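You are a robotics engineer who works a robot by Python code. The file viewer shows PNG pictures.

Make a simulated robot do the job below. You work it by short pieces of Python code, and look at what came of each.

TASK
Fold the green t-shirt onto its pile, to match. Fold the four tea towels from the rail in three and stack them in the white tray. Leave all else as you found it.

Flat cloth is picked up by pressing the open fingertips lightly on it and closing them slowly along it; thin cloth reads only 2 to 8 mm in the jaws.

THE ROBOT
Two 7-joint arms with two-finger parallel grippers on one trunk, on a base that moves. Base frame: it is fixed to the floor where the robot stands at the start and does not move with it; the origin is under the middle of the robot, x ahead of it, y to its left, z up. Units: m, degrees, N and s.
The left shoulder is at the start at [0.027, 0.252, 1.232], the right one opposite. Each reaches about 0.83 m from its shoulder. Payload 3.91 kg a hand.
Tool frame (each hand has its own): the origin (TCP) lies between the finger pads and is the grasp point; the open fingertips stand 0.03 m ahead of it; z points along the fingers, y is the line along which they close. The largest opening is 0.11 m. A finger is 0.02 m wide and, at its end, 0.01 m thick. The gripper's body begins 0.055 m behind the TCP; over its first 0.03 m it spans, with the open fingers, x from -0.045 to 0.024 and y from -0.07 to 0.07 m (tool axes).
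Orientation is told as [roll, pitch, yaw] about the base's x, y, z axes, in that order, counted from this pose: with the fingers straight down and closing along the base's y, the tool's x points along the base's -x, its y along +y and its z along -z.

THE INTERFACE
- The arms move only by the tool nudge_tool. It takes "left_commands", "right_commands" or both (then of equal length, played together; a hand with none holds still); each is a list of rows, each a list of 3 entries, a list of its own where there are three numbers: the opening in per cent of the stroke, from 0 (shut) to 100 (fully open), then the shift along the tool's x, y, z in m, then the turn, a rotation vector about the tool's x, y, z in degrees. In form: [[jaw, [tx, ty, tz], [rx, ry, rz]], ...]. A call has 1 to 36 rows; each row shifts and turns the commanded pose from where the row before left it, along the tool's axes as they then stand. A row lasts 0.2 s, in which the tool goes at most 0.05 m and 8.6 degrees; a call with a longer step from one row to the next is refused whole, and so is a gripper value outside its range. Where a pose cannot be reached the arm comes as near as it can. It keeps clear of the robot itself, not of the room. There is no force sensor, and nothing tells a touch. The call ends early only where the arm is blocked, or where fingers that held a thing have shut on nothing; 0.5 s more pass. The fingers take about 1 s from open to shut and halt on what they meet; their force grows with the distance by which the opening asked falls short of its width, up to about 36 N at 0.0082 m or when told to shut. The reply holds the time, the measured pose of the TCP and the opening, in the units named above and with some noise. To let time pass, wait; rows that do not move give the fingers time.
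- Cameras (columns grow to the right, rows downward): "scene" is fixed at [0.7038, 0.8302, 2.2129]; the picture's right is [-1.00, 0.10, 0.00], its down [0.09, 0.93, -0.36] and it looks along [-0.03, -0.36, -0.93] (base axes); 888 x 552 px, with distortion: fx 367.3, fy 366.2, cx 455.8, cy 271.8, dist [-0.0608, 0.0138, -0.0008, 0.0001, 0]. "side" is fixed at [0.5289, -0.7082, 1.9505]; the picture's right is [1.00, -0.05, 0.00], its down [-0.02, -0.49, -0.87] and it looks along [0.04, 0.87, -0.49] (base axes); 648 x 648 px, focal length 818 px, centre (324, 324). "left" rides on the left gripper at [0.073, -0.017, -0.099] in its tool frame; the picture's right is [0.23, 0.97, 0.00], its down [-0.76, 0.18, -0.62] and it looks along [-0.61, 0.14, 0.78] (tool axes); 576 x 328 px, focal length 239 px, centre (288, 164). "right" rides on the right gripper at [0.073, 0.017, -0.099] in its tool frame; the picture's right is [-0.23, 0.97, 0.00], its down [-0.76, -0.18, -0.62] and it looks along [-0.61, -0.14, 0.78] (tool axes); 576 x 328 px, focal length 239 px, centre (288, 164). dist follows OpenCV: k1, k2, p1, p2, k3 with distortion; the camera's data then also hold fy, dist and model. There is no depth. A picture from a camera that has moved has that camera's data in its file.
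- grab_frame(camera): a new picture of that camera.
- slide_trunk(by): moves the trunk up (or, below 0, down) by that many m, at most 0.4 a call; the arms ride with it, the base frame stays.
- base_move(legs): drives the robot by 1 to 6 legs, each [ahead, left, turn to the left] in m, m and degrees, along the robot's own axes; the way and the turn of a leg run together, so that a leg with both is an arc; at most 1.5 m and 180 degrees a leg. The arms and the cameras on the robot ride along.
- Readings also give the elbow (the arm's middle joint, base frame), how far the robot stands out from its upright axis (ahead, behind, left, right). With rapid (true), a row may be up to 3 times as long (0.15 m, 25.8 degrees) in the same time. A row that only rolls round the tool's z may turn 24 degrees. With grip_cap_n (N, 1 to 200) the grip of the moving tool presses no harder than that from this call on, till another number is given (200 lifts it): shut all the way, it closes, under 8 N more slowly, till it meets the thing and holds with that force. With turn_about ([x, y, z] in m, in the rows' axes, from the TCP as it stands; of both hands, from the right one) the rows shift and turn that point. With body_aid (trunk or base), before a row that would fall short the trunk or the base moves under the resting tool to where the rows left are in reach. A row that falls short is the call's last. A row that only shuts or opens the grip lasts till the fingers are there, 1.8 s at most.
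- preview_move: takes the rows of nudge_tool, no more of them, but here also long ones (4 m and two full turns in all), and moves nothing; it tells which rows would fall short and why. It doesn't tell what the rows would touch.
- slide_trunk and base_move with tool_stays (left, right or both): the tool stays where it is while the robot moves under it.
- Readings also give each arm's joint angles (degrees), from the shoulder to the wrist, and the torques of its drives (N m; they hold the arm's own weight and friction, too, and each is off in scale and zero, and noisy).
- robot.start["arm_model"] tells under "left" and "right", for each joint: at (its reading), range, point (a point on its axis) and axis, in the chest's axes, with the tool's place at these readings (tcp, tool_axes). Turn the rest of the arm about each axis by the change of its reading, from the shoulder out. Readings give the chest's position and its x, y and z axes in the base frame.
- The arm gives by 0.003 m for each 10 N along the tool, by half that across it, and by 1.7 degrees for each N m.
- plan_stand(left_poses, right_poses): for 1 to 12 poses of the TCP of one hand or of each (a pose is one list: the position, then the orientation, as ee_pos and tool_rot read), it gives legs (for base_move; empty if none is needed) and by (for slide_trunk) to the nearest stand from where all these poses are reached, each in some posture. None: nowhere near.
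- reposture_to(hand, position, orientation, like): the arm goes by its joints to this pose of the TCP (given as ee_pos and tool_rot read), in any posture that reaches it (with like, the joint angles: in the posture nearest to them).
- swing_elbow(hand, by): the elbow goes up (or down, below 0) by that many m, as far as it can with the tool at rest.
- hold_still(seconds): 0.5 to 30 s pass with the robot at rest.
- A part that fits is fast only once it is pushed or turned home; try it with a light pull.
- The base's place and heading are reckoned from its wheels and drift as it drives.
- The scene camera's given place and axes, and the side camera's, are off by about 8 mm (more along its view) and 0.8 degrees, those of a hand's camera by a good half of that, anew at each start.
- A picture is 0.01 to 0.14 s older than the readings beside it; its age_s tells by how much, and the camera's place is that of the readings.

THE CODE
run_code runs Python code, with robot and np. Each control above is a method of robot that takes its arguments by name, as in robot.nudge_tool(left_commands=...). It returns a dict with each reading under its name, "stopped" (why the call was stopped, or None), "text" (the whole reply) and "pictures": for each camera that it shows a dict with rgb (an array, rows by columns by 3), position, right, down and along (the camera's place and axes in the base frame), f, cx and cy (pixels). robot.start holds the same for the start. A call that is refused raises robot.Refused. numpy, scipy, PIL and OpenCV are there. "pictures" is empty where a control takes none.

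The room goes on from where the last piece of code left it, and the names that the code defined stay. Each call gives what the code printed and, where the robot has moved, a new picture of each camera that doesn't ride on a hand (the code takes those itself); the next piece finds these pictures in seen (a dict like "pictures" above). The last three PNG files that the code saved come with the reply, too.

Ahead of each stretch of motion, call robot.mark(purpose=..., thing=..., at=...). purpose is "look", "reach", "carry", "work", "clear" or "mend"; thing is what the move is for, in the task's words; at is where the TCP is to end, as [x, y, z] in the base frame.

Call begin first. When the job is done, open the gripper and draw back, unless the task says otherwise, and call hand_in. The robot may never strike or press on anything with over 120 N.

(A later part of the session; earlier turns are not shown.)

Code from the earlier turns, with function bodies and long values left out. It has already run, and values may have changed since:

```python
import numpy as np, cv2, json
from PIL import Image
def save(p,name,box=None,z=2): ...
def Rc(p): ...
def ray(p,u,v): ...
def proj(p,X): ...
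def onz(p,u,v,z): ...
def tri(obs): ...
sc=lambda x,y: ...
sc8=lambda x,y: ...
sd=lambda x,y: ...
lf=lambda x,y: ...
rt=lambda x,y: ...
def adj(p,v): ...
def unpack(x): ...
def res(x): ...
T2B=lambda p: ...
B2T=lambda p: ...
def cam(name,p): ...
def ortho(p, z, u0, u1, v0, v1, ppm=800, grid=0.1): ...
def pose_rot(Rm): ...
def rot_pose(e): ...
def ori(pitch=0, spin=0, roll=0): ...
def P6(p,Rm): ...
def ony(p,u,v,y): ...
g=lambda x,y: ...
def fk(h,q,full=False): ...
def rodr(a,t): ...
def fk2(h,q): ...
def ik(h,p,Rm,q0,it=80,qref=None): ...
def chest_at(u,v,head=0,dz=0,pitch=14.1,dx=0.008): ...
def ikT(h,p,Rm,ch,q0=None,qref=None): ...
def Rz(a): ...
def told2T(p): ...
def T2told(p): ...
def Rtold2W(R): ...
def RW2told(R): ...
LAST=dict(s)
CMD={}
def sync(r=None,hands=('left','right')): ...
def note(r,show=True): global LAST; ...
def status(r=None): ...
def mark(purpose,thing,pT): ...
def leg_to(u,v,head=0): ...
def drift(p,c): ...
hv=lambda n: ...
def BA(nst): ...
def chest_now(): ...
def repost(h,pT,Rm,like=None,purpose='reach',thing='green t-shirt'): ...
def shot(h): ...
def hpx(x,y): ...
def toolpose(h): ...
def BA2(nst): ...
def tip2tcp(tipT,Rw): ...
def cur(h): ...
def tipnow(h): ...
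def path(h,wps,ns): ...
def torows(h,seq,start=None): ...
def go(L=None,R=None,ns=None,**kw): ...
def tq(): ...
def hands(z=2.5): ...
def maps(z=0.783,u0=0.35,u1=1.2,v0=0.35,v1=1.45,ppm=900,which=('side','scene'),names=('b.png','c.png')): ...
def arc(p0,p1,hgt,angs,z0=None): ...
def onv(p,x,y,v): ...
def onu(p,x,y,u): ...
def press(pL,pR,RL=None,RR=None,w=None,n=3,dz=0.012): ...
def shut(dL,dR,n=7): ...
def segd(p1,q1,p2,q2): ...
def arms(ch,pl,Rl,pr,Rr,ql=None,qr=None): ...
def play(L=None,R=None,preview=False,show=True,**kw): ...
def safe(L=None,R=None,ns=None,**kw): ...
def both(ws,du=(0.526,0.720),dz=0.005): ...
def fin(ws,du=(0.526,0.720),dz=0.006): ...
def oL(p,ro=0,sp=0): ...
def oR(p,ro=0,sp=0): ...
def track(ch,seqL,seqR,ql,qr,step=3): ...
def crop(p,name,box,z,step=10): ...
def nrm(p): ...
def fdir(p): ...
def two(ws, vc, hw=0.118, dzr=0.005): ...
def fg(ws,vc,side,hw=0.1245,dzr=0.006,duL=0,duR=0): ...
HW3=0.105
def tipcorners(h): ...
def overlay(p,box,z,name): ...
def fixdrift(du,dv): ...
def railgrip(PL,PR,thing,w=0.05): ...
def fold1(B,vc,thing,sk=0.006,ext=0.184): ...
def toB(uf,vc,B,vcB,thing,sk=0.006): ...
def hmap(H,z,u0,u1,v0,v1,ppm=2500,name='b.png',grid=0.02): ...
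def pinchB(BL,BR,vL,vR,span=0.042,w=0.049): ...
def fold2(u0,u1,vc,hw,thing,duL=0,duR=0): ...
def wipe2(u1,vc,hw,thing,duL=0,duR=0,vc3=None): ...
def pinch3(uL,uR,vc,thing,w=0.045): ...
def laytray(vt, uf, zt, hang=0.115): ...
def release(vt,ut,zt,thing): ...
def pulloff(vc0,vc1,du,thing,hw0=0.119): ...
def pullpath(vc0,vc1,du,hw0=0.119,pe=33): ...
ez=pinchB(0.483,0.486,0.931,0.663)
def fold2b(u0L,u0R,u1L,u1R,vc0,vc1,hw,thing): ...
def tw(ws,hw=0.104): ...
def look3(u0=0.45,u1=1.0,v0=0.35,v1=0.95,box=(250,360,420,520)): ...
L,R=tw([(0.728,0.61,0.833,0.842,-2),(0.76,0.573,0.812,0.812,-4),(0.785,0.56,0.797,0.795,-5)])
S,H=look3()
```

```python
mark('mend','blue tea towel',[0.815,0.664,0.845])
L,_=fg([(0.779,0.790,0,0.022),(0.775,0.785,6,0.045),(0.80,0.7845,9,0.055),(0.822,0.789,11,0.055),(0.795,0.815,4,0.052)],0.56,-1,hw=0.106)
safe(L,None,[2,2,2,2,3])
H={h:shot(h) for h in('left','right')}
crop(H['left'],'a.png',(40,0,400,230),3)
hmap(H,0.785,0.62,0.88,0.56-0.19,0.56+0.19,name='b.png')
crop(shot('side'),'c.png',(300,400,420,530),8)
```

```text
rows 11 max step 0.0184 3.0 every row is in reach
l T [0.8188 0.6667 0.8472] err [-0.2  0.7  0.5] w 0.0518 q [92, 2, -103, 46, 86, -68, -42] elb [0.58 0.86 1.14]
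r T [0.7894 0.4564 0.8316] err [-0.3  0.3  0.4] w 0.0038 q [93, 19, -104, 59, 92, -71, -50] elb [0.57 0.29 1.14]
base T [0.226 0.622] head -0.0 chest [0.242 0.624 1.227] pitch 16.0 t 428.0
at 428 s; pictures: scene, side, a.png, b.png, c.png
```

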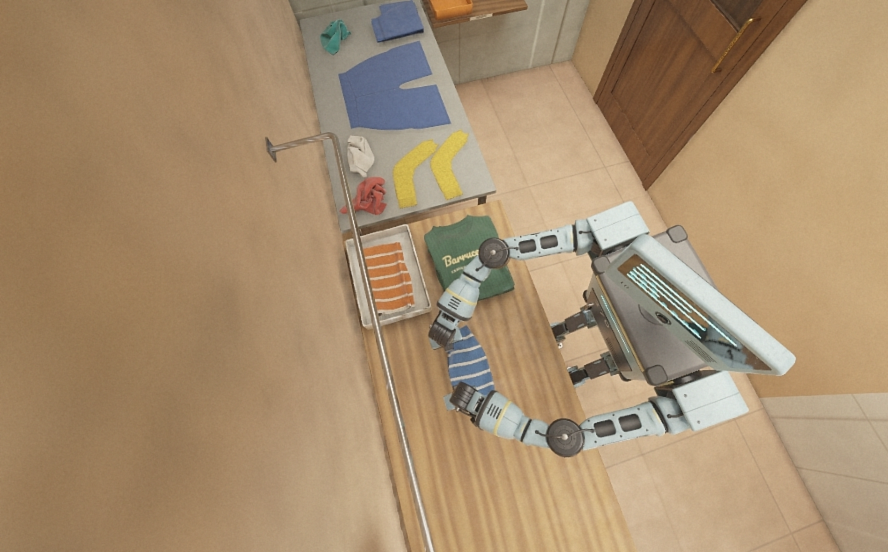

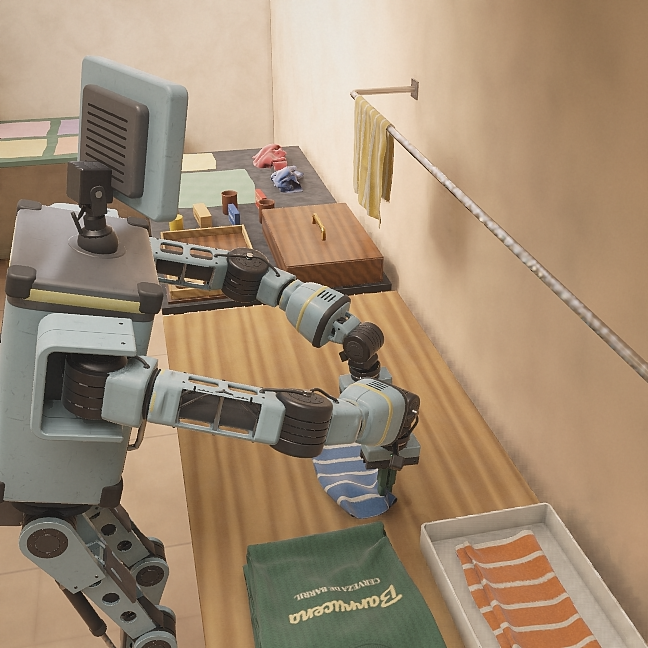

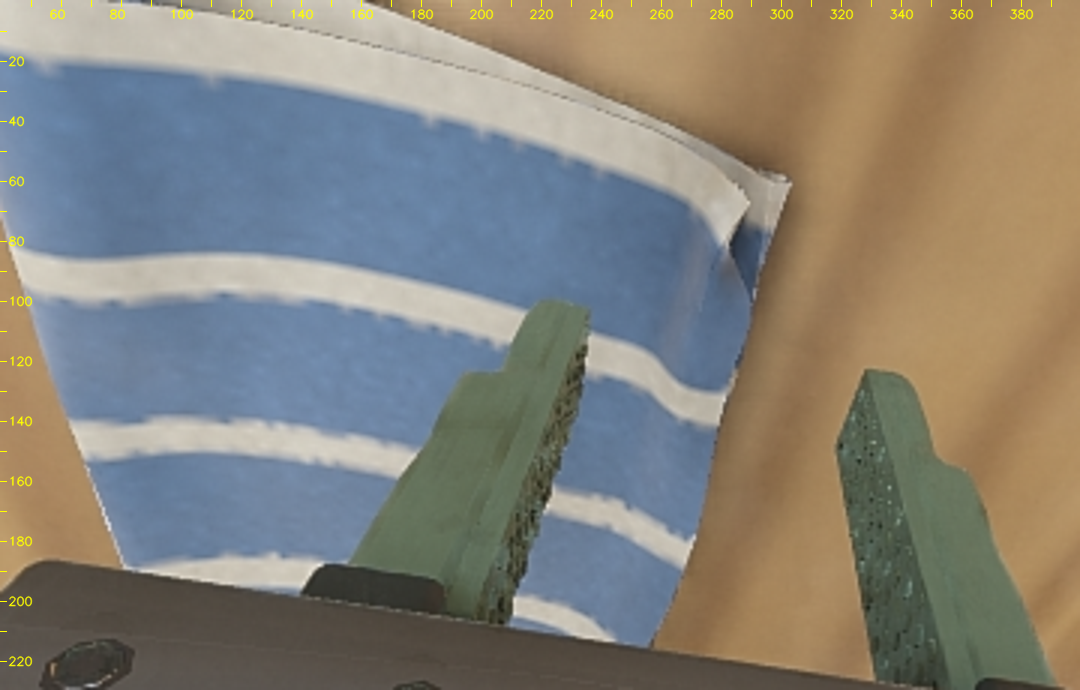

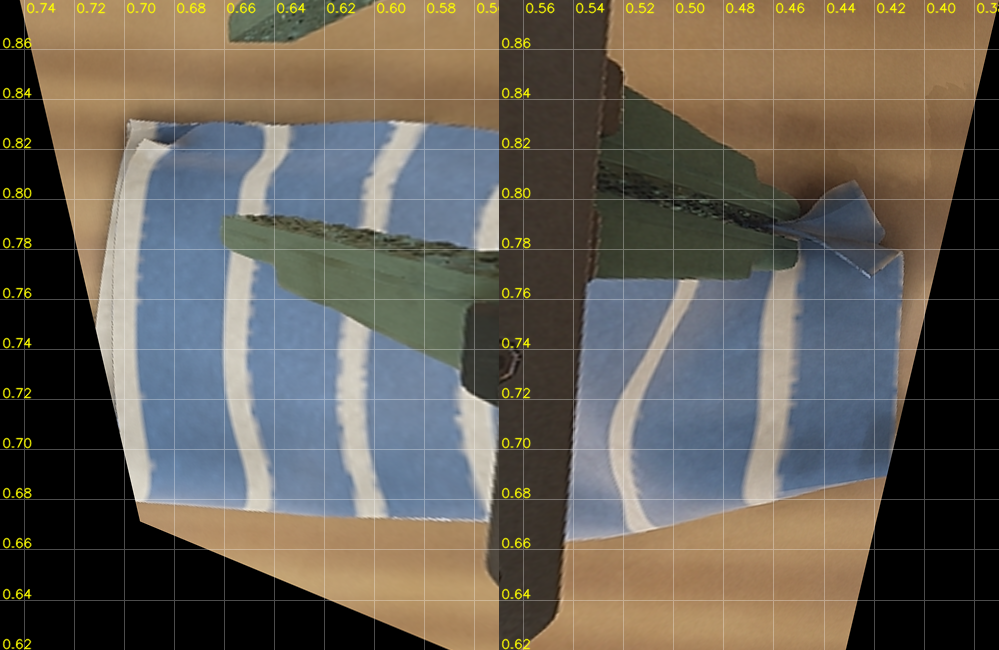

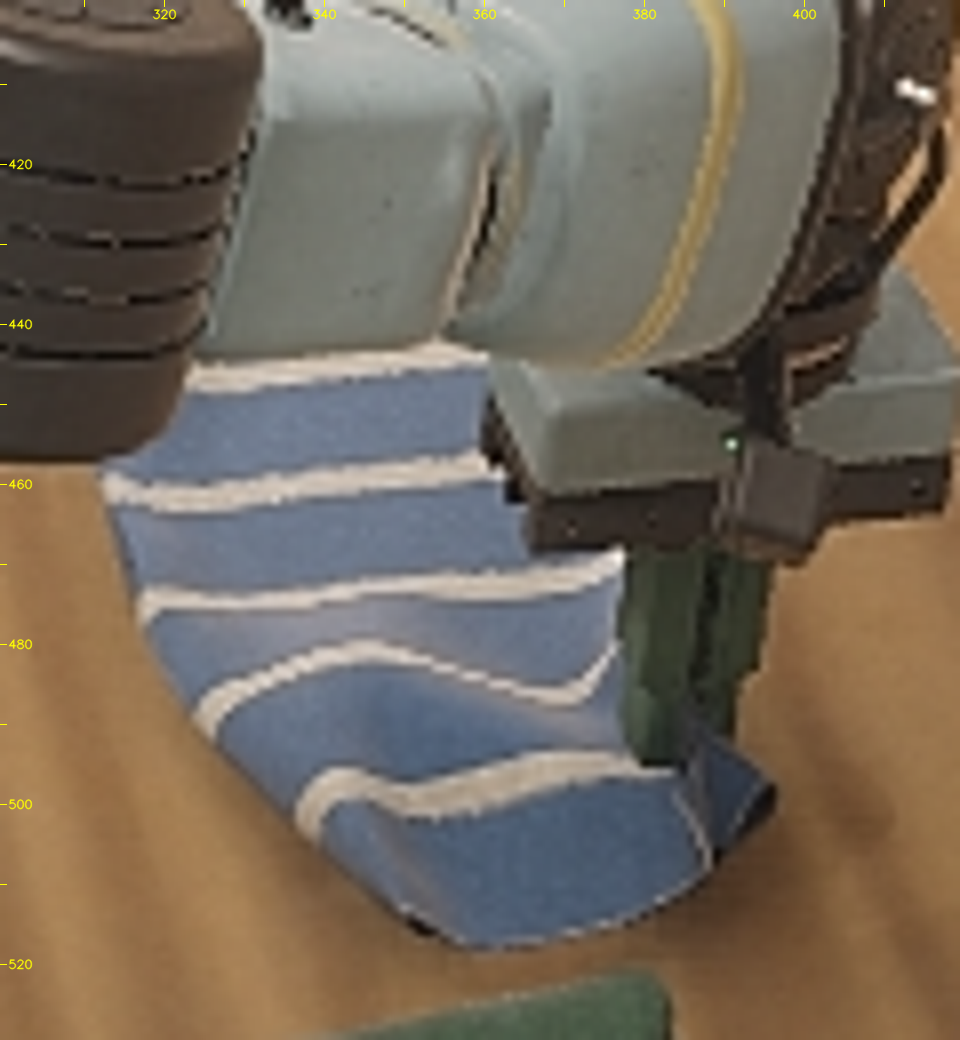

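```python
mark('mend','blue tea towel',[0.80,0.654,0.809])
uL=0.796; w=0.046; kw=dict(hw=0.094)
L,_=fg([(uL,0.803,-2,w),(uL,0.778,-4.6,w)],0.56,-1,**kw); safe(L,None,[1,2],show=False)
ez=round(float(LAST['left_ee_pos'][2]-CMD['left'][0][2])*1000,1); print('press',ez)
crop(shot('left'),'b.png',(40,0,400,230),3)
if ez>0.7:
    L,_=fg([(uL,0.778,-6.3,w/2),(uL-0.001,0.7785,-8,0.0),(uL-0.001,0.7785,-8,0.0)],0.56,-1,**kw); safe(L,None,[3,4,2])
    crop(shot('left'),'a.png',(40,0,400,230),3)
```

```text
rows 3 max step 0.0189 6.0 left hand would fall short: row 2, 3 (row 2: the arm is stretched; short by 0.006 m and 1.0 degrees; the last pose is in reach with the trunk moved by -0.1 m; with body_aid the robot looks for a place from which the rows are in reach)
Traceback (most recent call last):
  File "code166", line 3, in <module>
    L,_=fg([(uL,0.803,-2,w),(uL,0.778,-4.6,w)],0.56,-1,**kw); safe(L,None,[1,2],show=False)
                                                              ~~~~^^^^^^^^^^^^^^^^^^^^^^^^^
  File "code55", line 19, in safe
    if 'every row' not in r['text']: raise RuntimeError('not in reach')
                                     ^^^^^^^^^^^^^^^^^^^^^^^^^^^^^^^^^^
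RuntimeError: not in reach
at 428 s; pictures: scene, side
```

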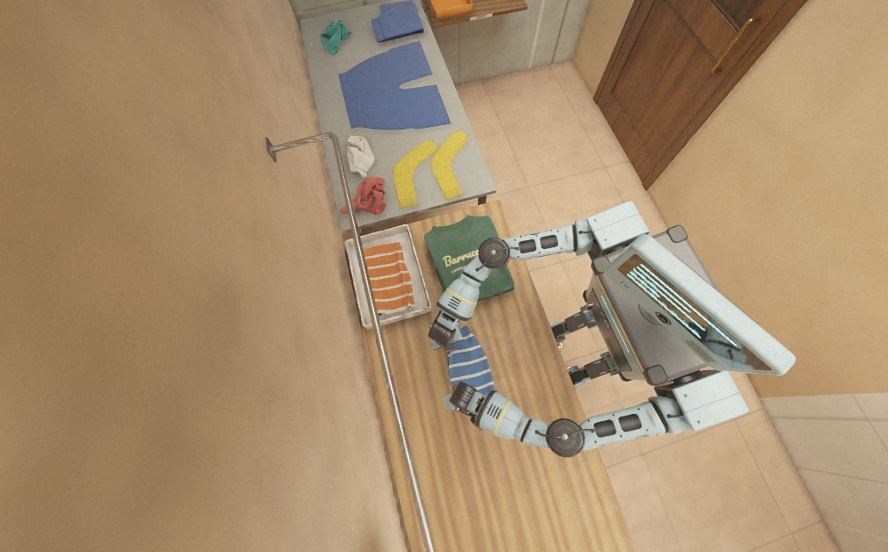

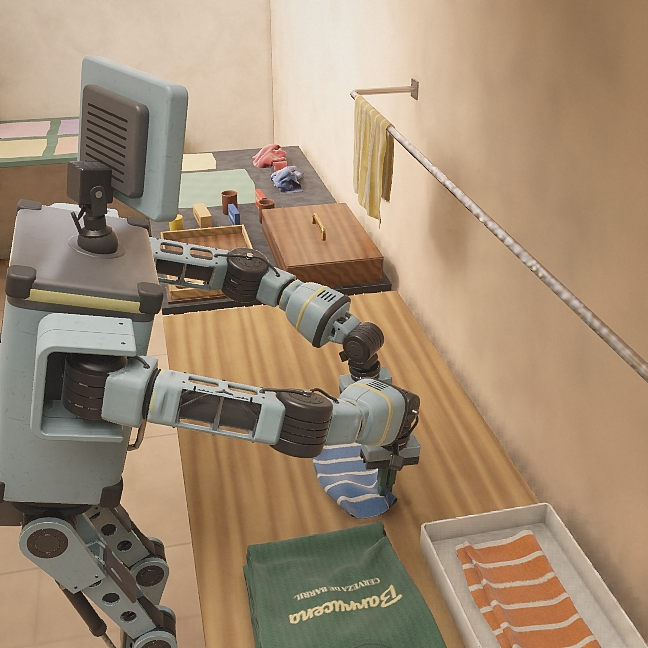

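```python
r=robot.base_move(legs=[leg_to(0.268,0.615,0)],tool_stays='both'); note(r,False); sync(r); status(r)
H={h:shot(h) for h in('left','right')}
hmap(H,0.785,0.62,0.88,0.56-0.19,0.56+0.19,name='b.png')
```

```text
l T [0.8174 0.6661 0.8467] err [0. 0. 0.] w 0.0518 q [95, 9, -106, 64, 84, -67, -31] elb [0.63 0.89 1.15]
r T [0.7884 0.4562 0.8312] err [0. 0. 0.] w 0.0038 q [94, 24, -107, 73, 90, -69, -40] elb [0.61 0.26 1.15]
base T [0.266 0.616] head 0.1 chest [0.282 0.617 1.228] pitch 16.0 t 429.8
at 430 s; pictures: scene, side, b.png
```

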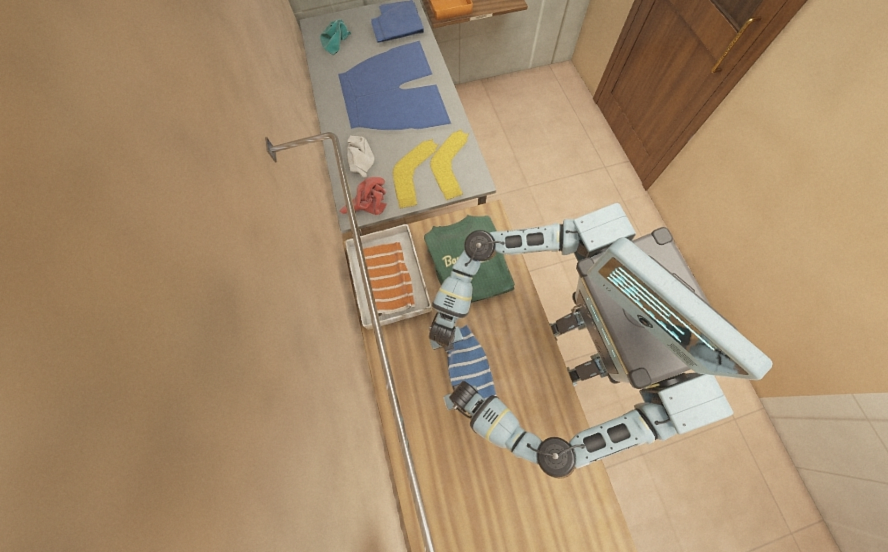

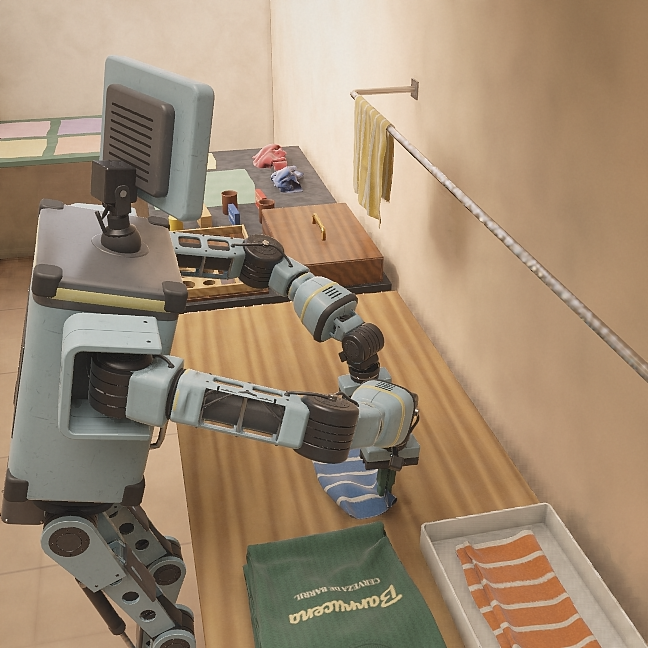

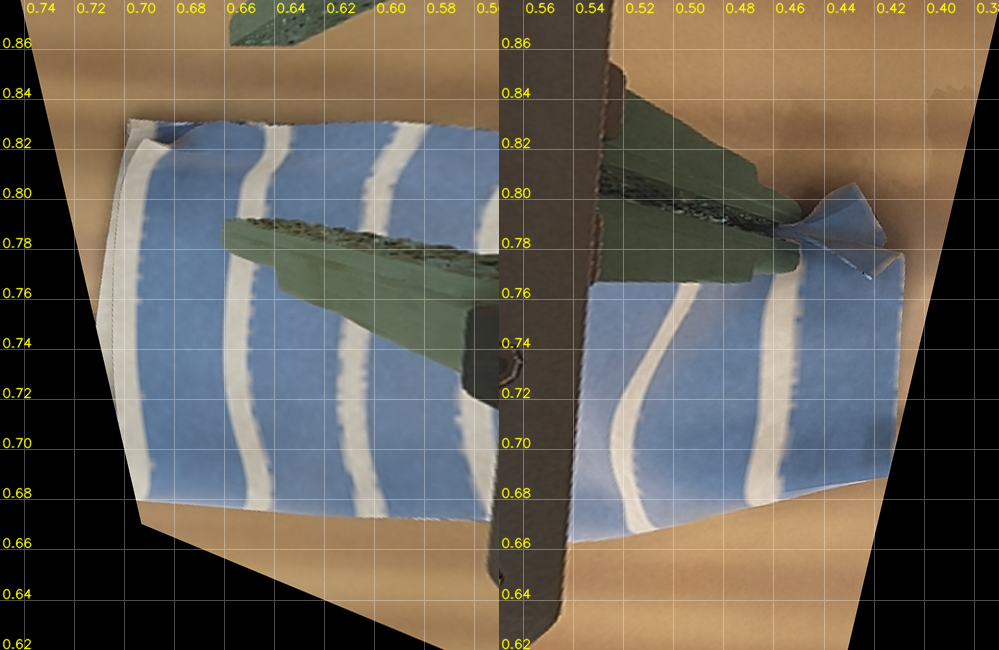

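```python
mark('mend','blue tea towel',[0.80,0.656,0.809])
uL=0.796; w=0.046; kw=dict(hw=0.096)
L,_=fg([(uL,0.803,-2,w),(uL,0.778,-4.6,w)],0.56,-1,**kw); safe(L,None,[1,2],show=False)
ez=round(float(LAST['left_ee_pos'][2]-CMD['left'][0][2])*1000,1); print('press',ez)
crop(shot('left'),'b.png',(40,0,400,230),3)
if ez>0.7:
    L,_=fg([(uL,0.778,-6.3,w/2),(uL-0.001,0.7785,-8,0.0),(uL-0.001,0.7785,-8,0.0)],0.56,-1,**kw); safe(L,None,[3,4,2])
    crop(shot('left'),'a.png',(40,0,400,230),3)
```

```text
rows 3 max step 0.0179 5.9 every row is in reach
press 3.2
rows 9 max step 0.0039 0.6 every row is in reach
l T [0.7991 0.6553 0.8104] err [ 0.1 -0.7  2.2] w 0.0031 q [88, 2, -102, 48, 91, -74, -43] elb [0.62 0.85 1.11]
r T [0.788  0.4558 0.8315] err [-0.3 -0.4  0.3] w 0.0038 q [94, 24, -107, 73, 90, -69, -40] elb [0.61 0.26 1.15]
base T [0.266 0.616] head 0.1 chest [0.281 0.617 1.228] pitch 16.0 t 432.6
at 433 s; pictures: scene, side, b.png, a.png
```

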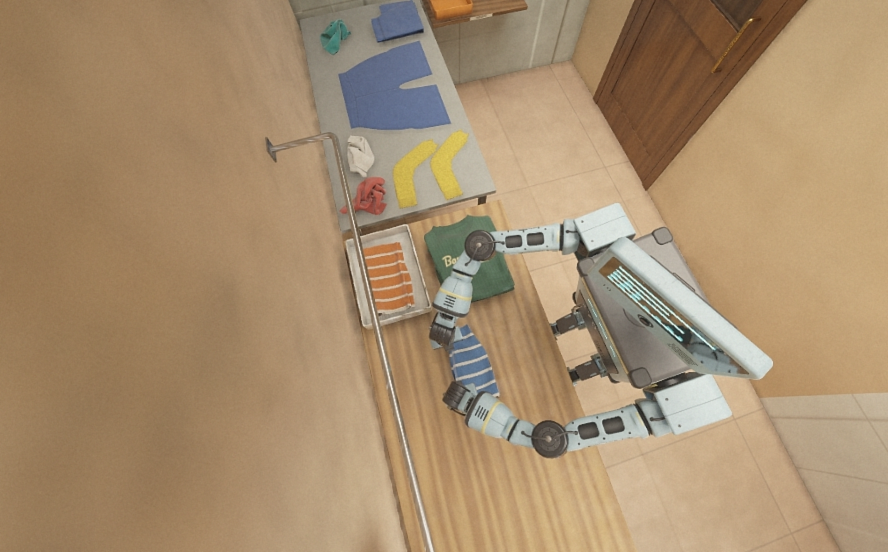

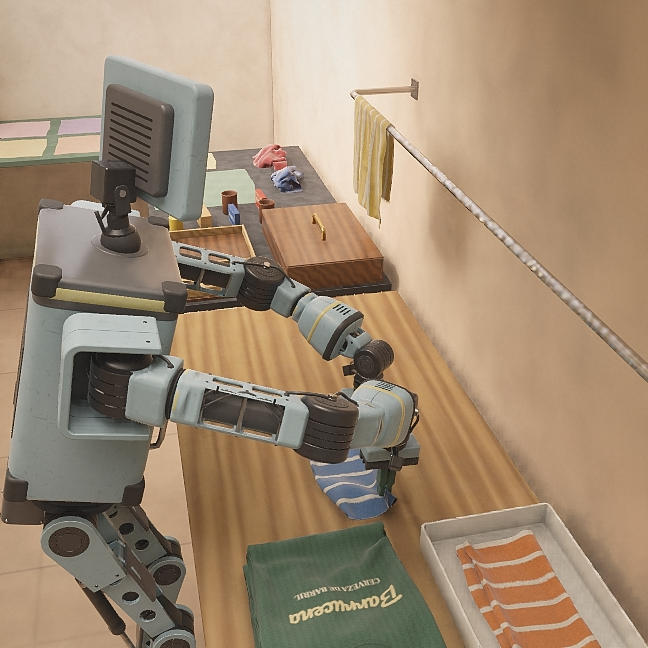

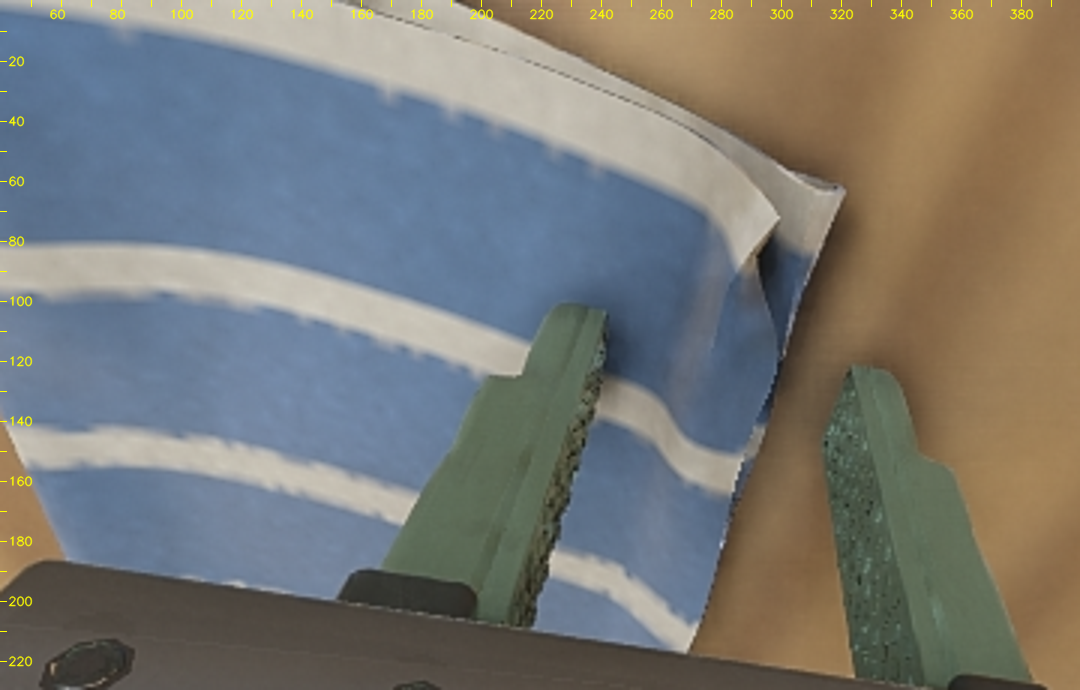

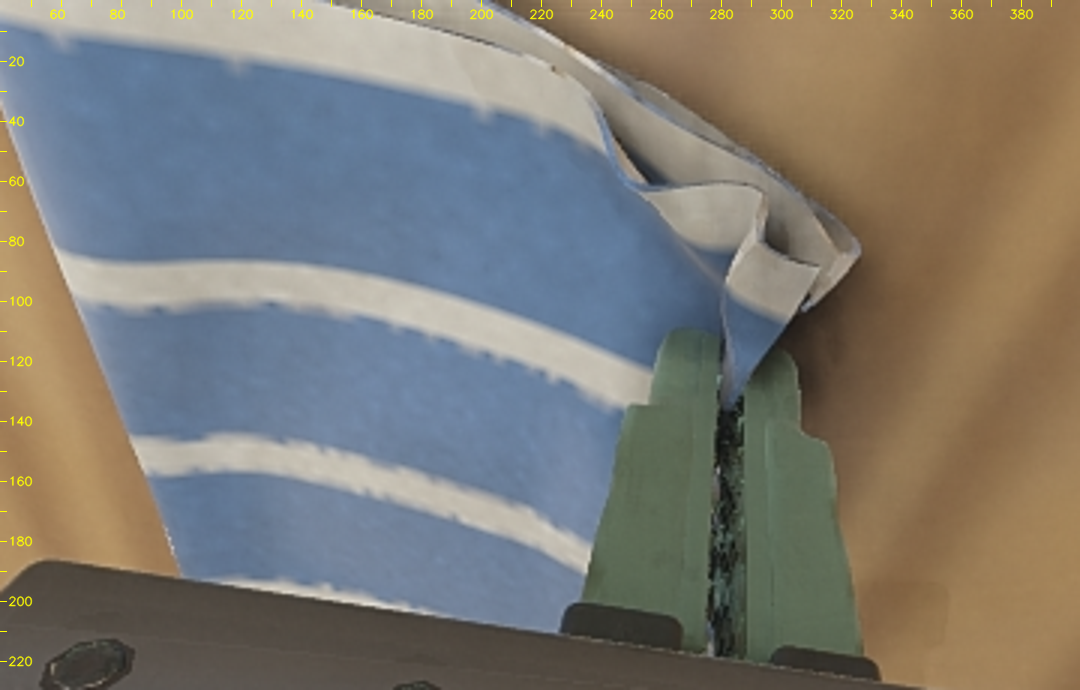

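```python
mark('carry','blue tea towel',[0.90,0.234,0.85])
L,R=fg([(0.783,0.845,0,None)],0.557,-1,hw=0.102,dzr=0.0063,duR=-0.002)
safe(L,R,[3])
S,H=look3(box=(300,400,450,540))
```

```text
rows 3 max step 0.023 2.7 every row is in reach
l T [0.7825 0.6589 0.875 ] err [-0.5 -0.1  0. ] w 0.0026 q [97, 12, -105, 74, 86, -72, -26] elb [0.63 0.91 1.16]
r T [0.7808 0.4545 0.8819] err [-0.1 -0.5  0.6] w 0.0038 q [100, 29, -107, 85, 86, -70, -32] elb [0.6  0.23 1.18]
base T [0.266 0.616] head 0.1 chest [0.282 0.617 1.228] pitch 15.9 t 433.8
at 434 s; pictures: scene, side, a.png, b.png, c.png
```

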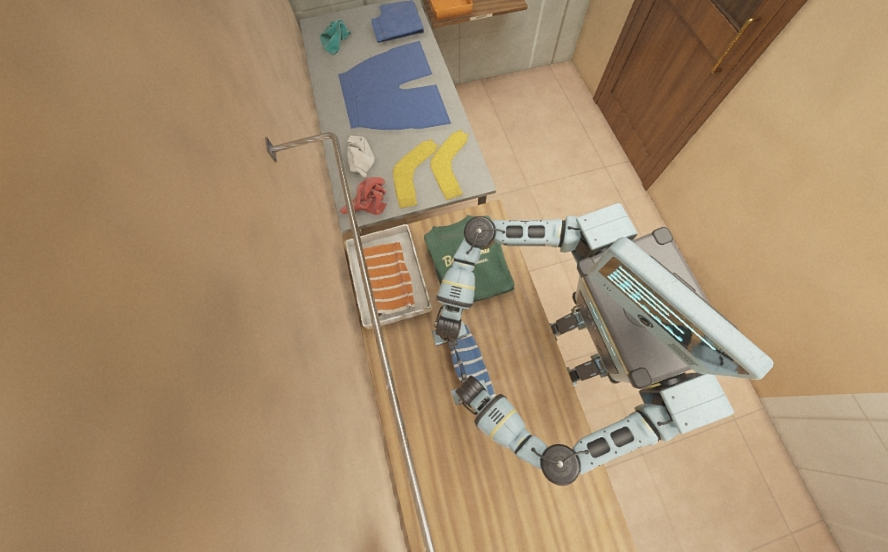

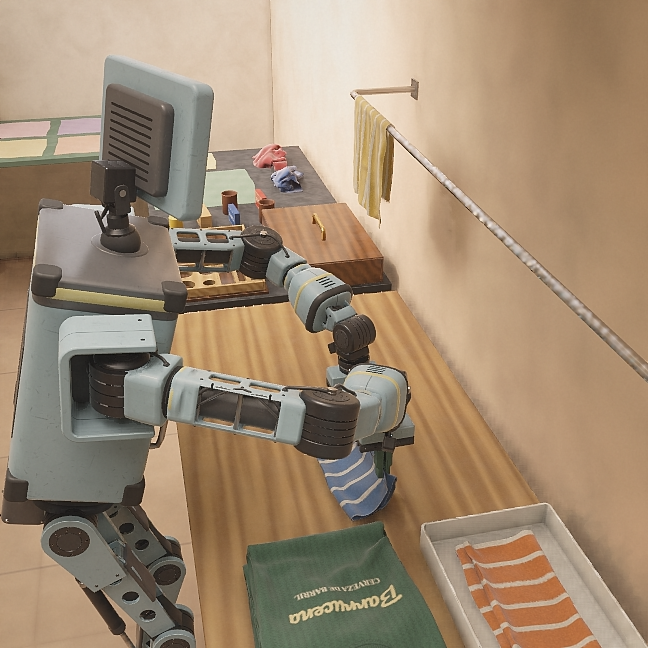

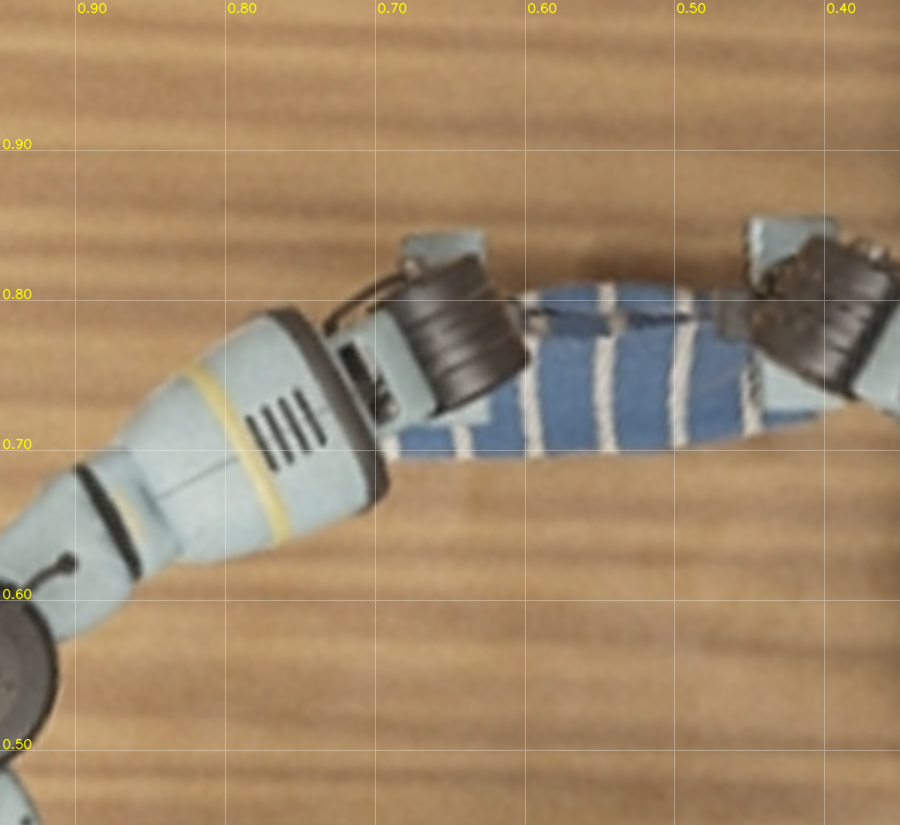

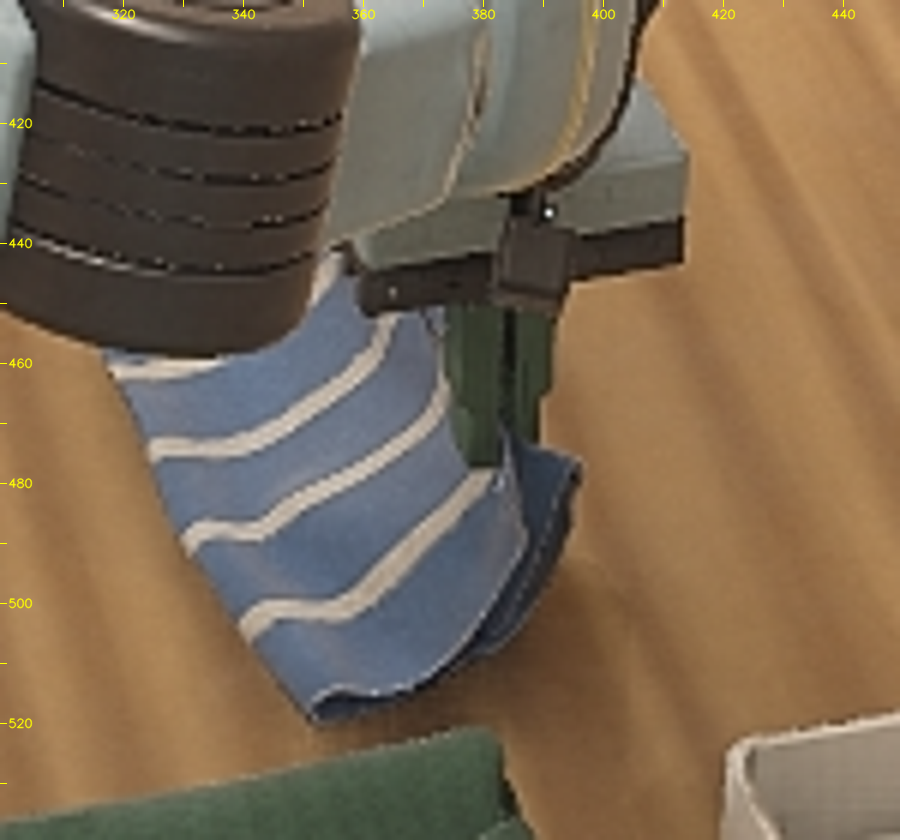

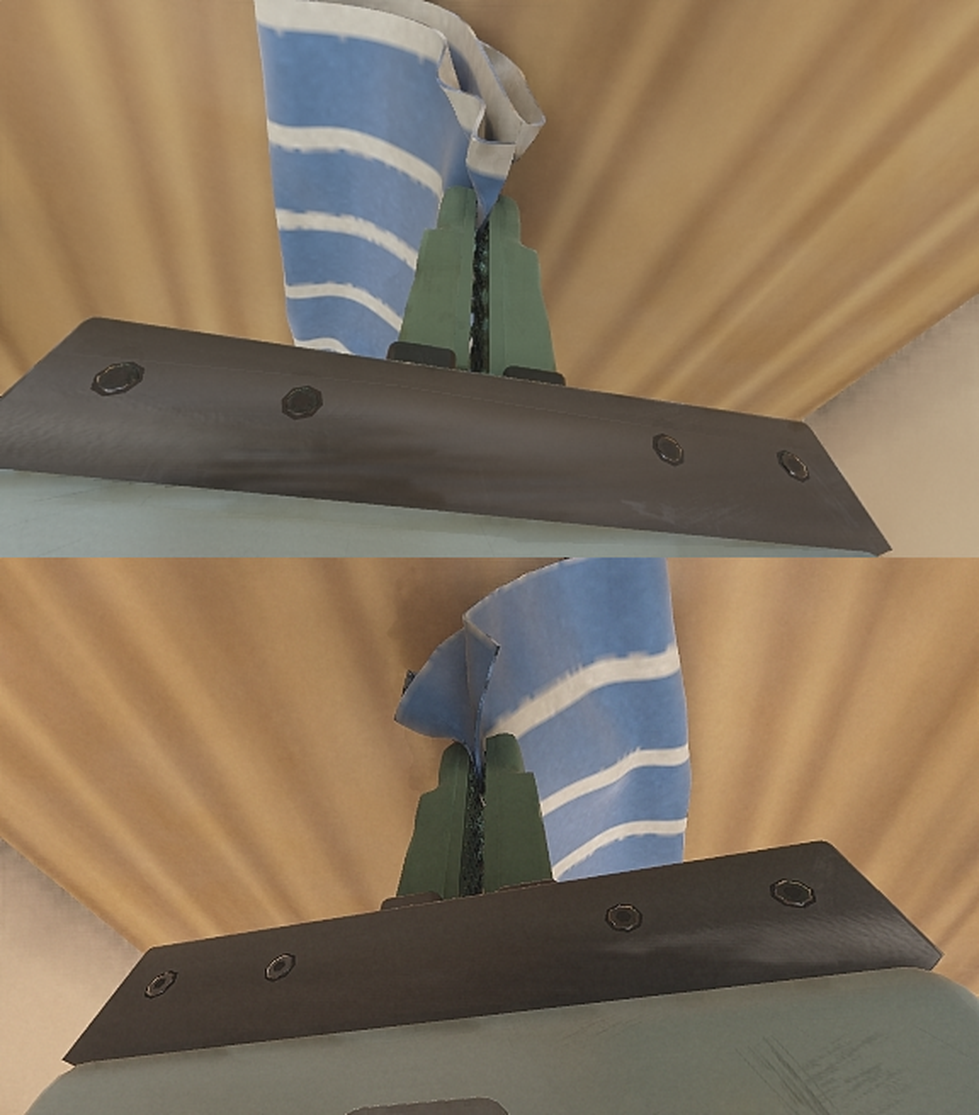

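```python
L,R=fg([(0.84,0.99,18,None)],0.56,-1,hw=HW3,dzr=0.0063,duR=0.0)
safe(L,R,[5])
S,H=look3(u0=0.6,u1=1.1,box=(330,330,480,500))
```

```text
rows 5 max step 0.0306 3.6 every row is in reach
l T [0.831  0.6644 1.0196] err [ 0.3 -0.5  1.1] w 0.0026 q [112, 16, -102, 84, 80, -74, -19] elb [0.63 0.93 1.25]
r T [0.8304 0.4556 1.024 ] err [-0.4  0.5 -0.8] w 0.0038 q [113, 33, -103, 94, 79, -72, -27] elb [0.59 0.21 1.25]
base T [0.266 0.616] head 0.1 chest [0.281 0.617 1.228] pitch 15.8 t 435.5
at 437 s; pictures: scene, side, a.png, b.png, c.png
```

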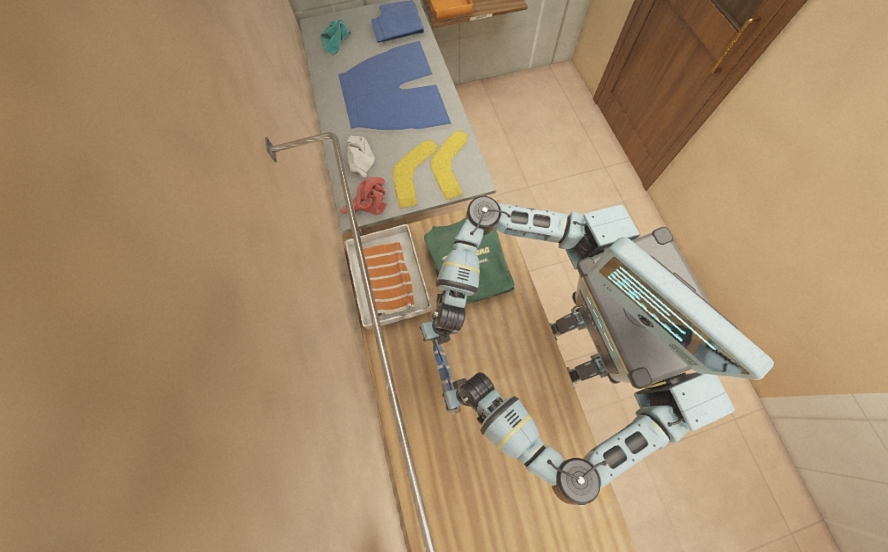

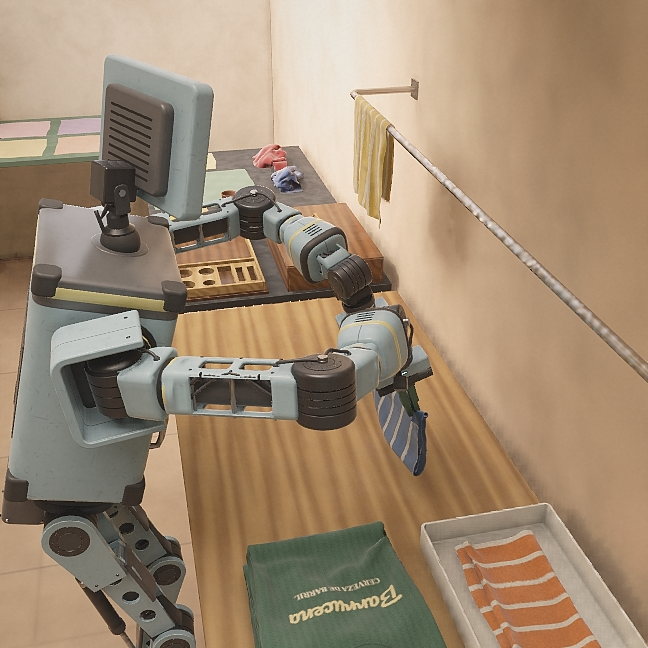

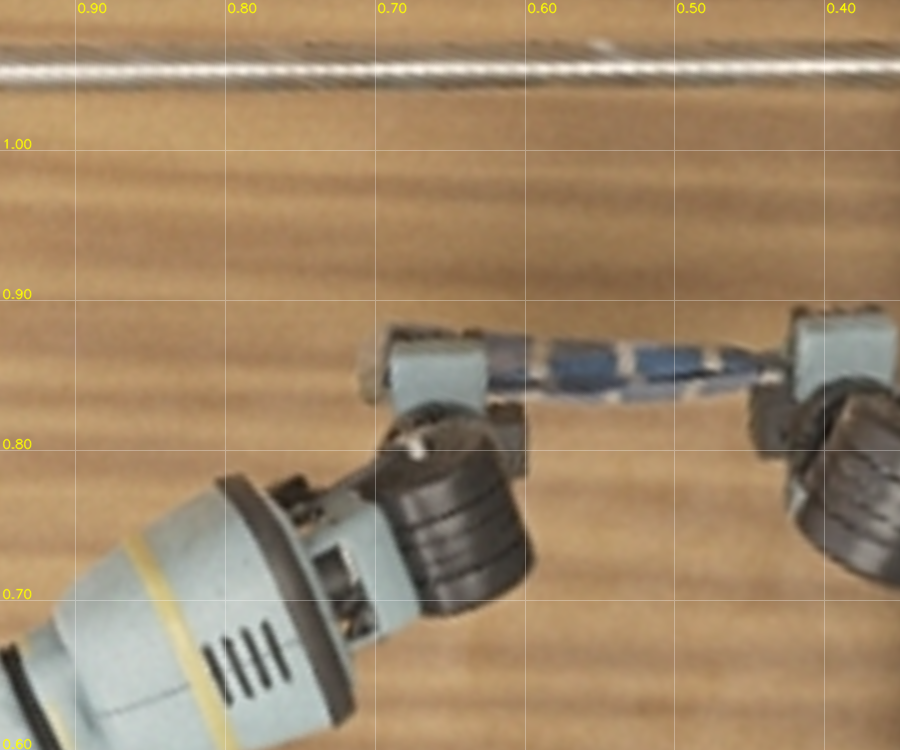

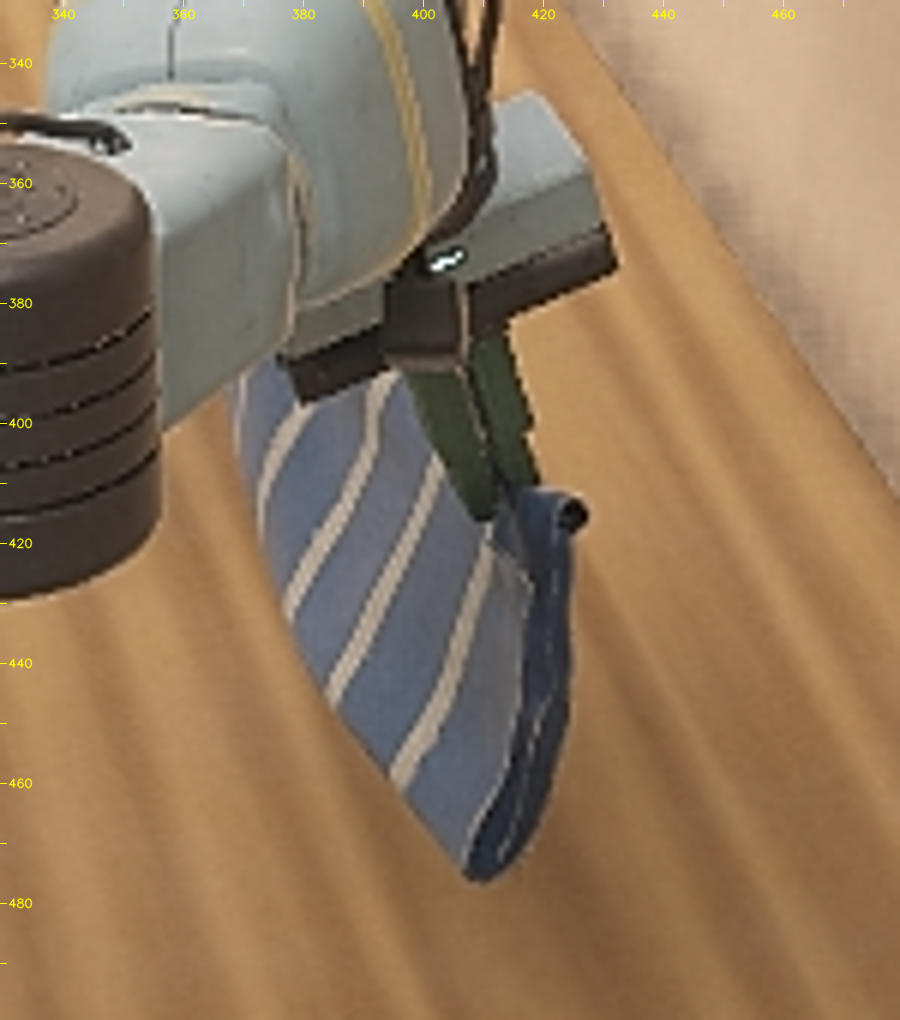

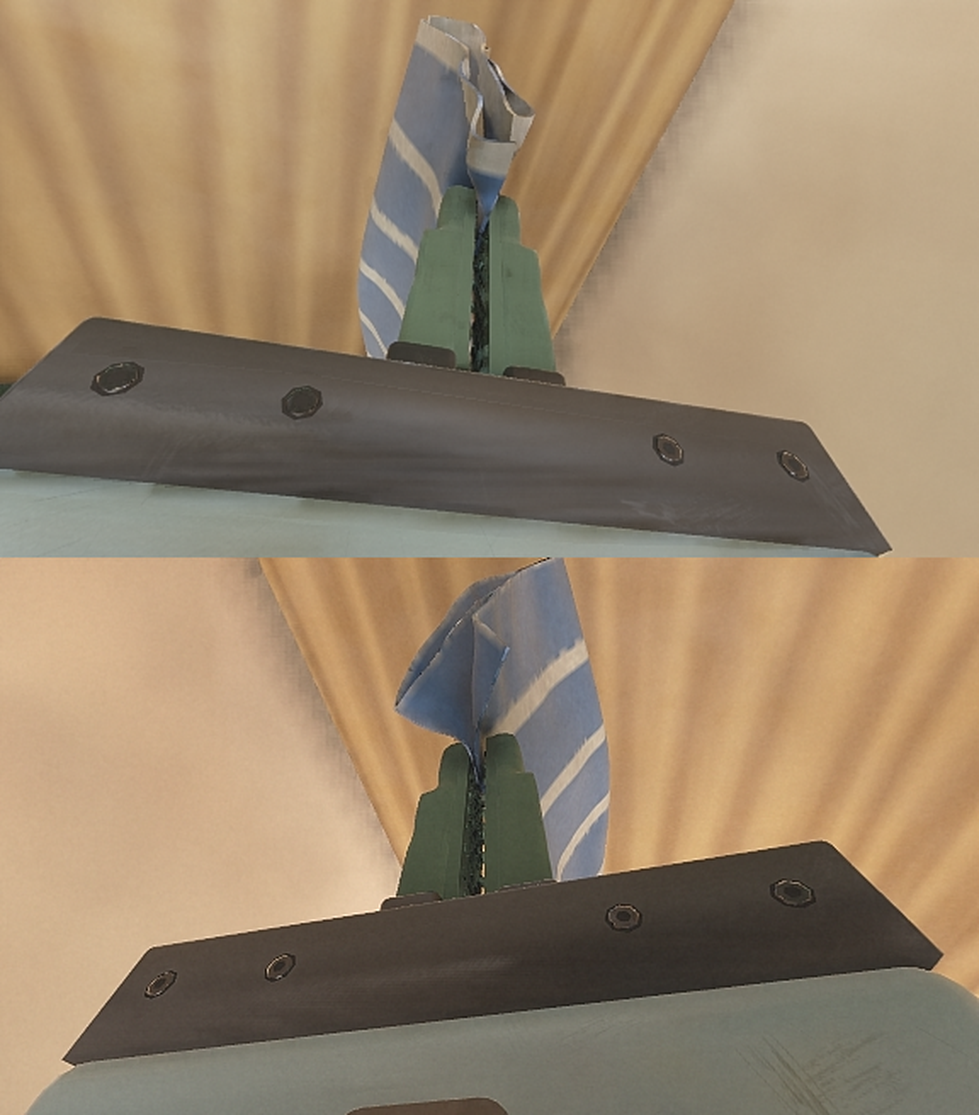

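```python
overlay(S['side'],(370,360,450,440),10,'a.png')
overlay(S['scene'],(405,305,485,425),8,'b.png')
```

```text
at 437 s; pictures: a.png, b.png
```

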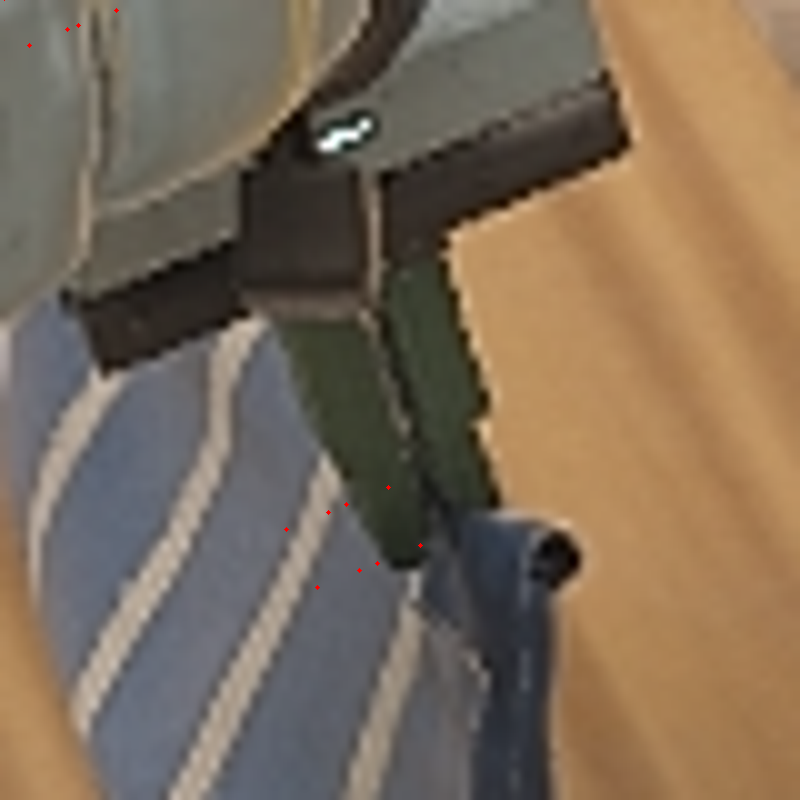

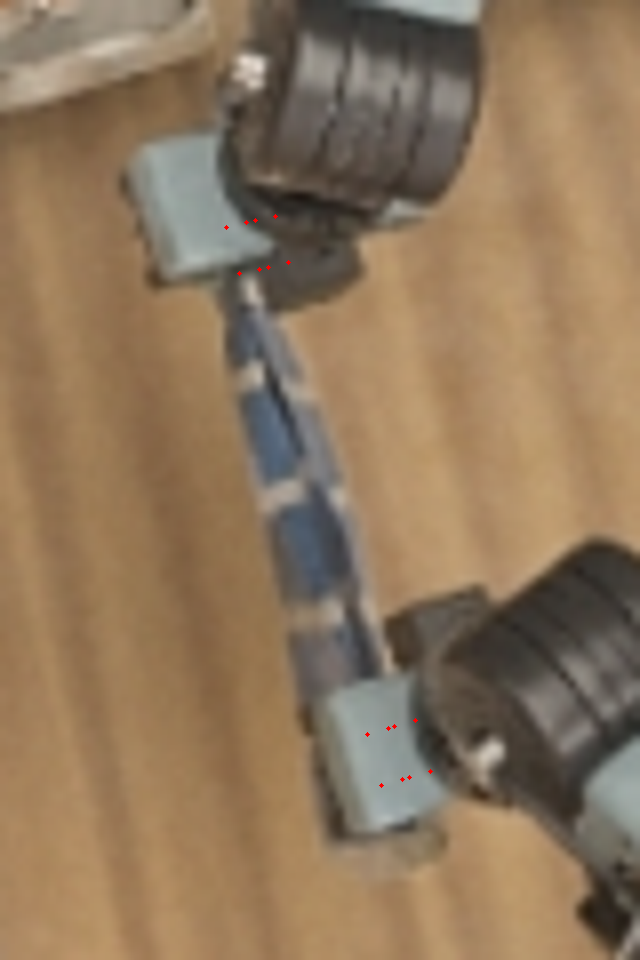

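```python
p0=cur('right')[0].copy(); fixdrift(0.009,0.0); print(np.round(cur('right')[0]-p0,4))
overlay(S['side'],(370,360,450,440),10,'a.png')
print(leg_to(0.27,0.218,0))
```

```text
[ 0.009 -0.     0.   ]
[-0.0052, -0.3984, -0.06]
at 437 s; pictures: a.png
```

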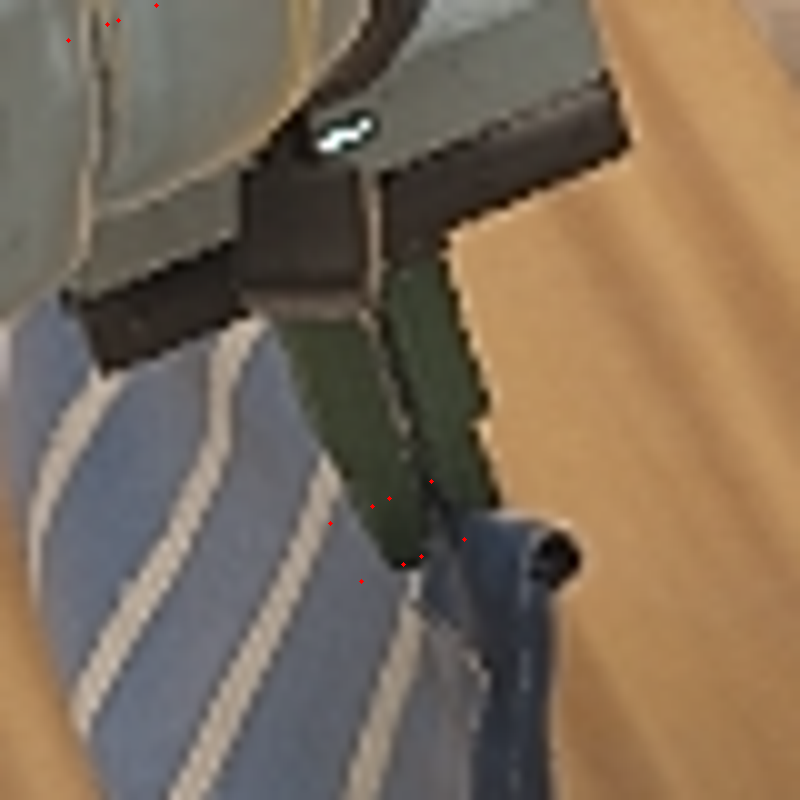

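```python
mark('carry','blue tea towel',[0.905,0.234,0.852])
r=robot.base_move(legs=[leg_to(0.268,0.22,0)]); note(r,False); sync(r); status(r)
L,R=fg([(0.93,0.99,35,None),(1.022,0.955,48,None)],0.127,-1,hw=HW3,dzr=0.0063)
safe(L,R,[3,4])
S={c:shot(c) for c in('side','scene')}
overlay(S['side'],(440,440,648,648),4,'c.png')
H=hands(); hmap(H,0.802,0.80,1.12,0.128-0.2,0.128+0.2)
```

```text
l T [0.832  0.2604 1.0194] err [0. 0. 0.] w 0.0026 q [112, 16, -102, 84, 80, -74, -19] elb [0.63 0.53 1.25]
r T [0.8273 0.0517 1.0252] err [0. 0. 0.] w 0.0038 q [113, 33, -103, 94, 80, -72, -27] elb [ 0.59 -0.19  1.25]
base T [0.267 0.226] head -0.9 chest [0.282 0.225 1.228] pitch 15.8 t 441.1
rows 7 max step 0.0339 5.8 every row is in reach
l T [0.9999 0.2318 0.9752] err [ 0.2 -0.2  0.1] w 0.0026 q [101, -2, -108, 44, 52, -47, -18] elb [0.64 0.43 1.18]
r T [0.9995 0.023  0.9823] err [-0.4  1.   0.9] w 0.0038 q [101, 24, -104, 63, 50, -42, -27] elb [ 0.61 -0.14  1.19]
base T [0.267 0.226] head -0.9 chest [0.282 0.226 1.229] pitch 15.8 t 443.4
at 445 s; pictures: scene, side, c.png, a.png, b.png
```

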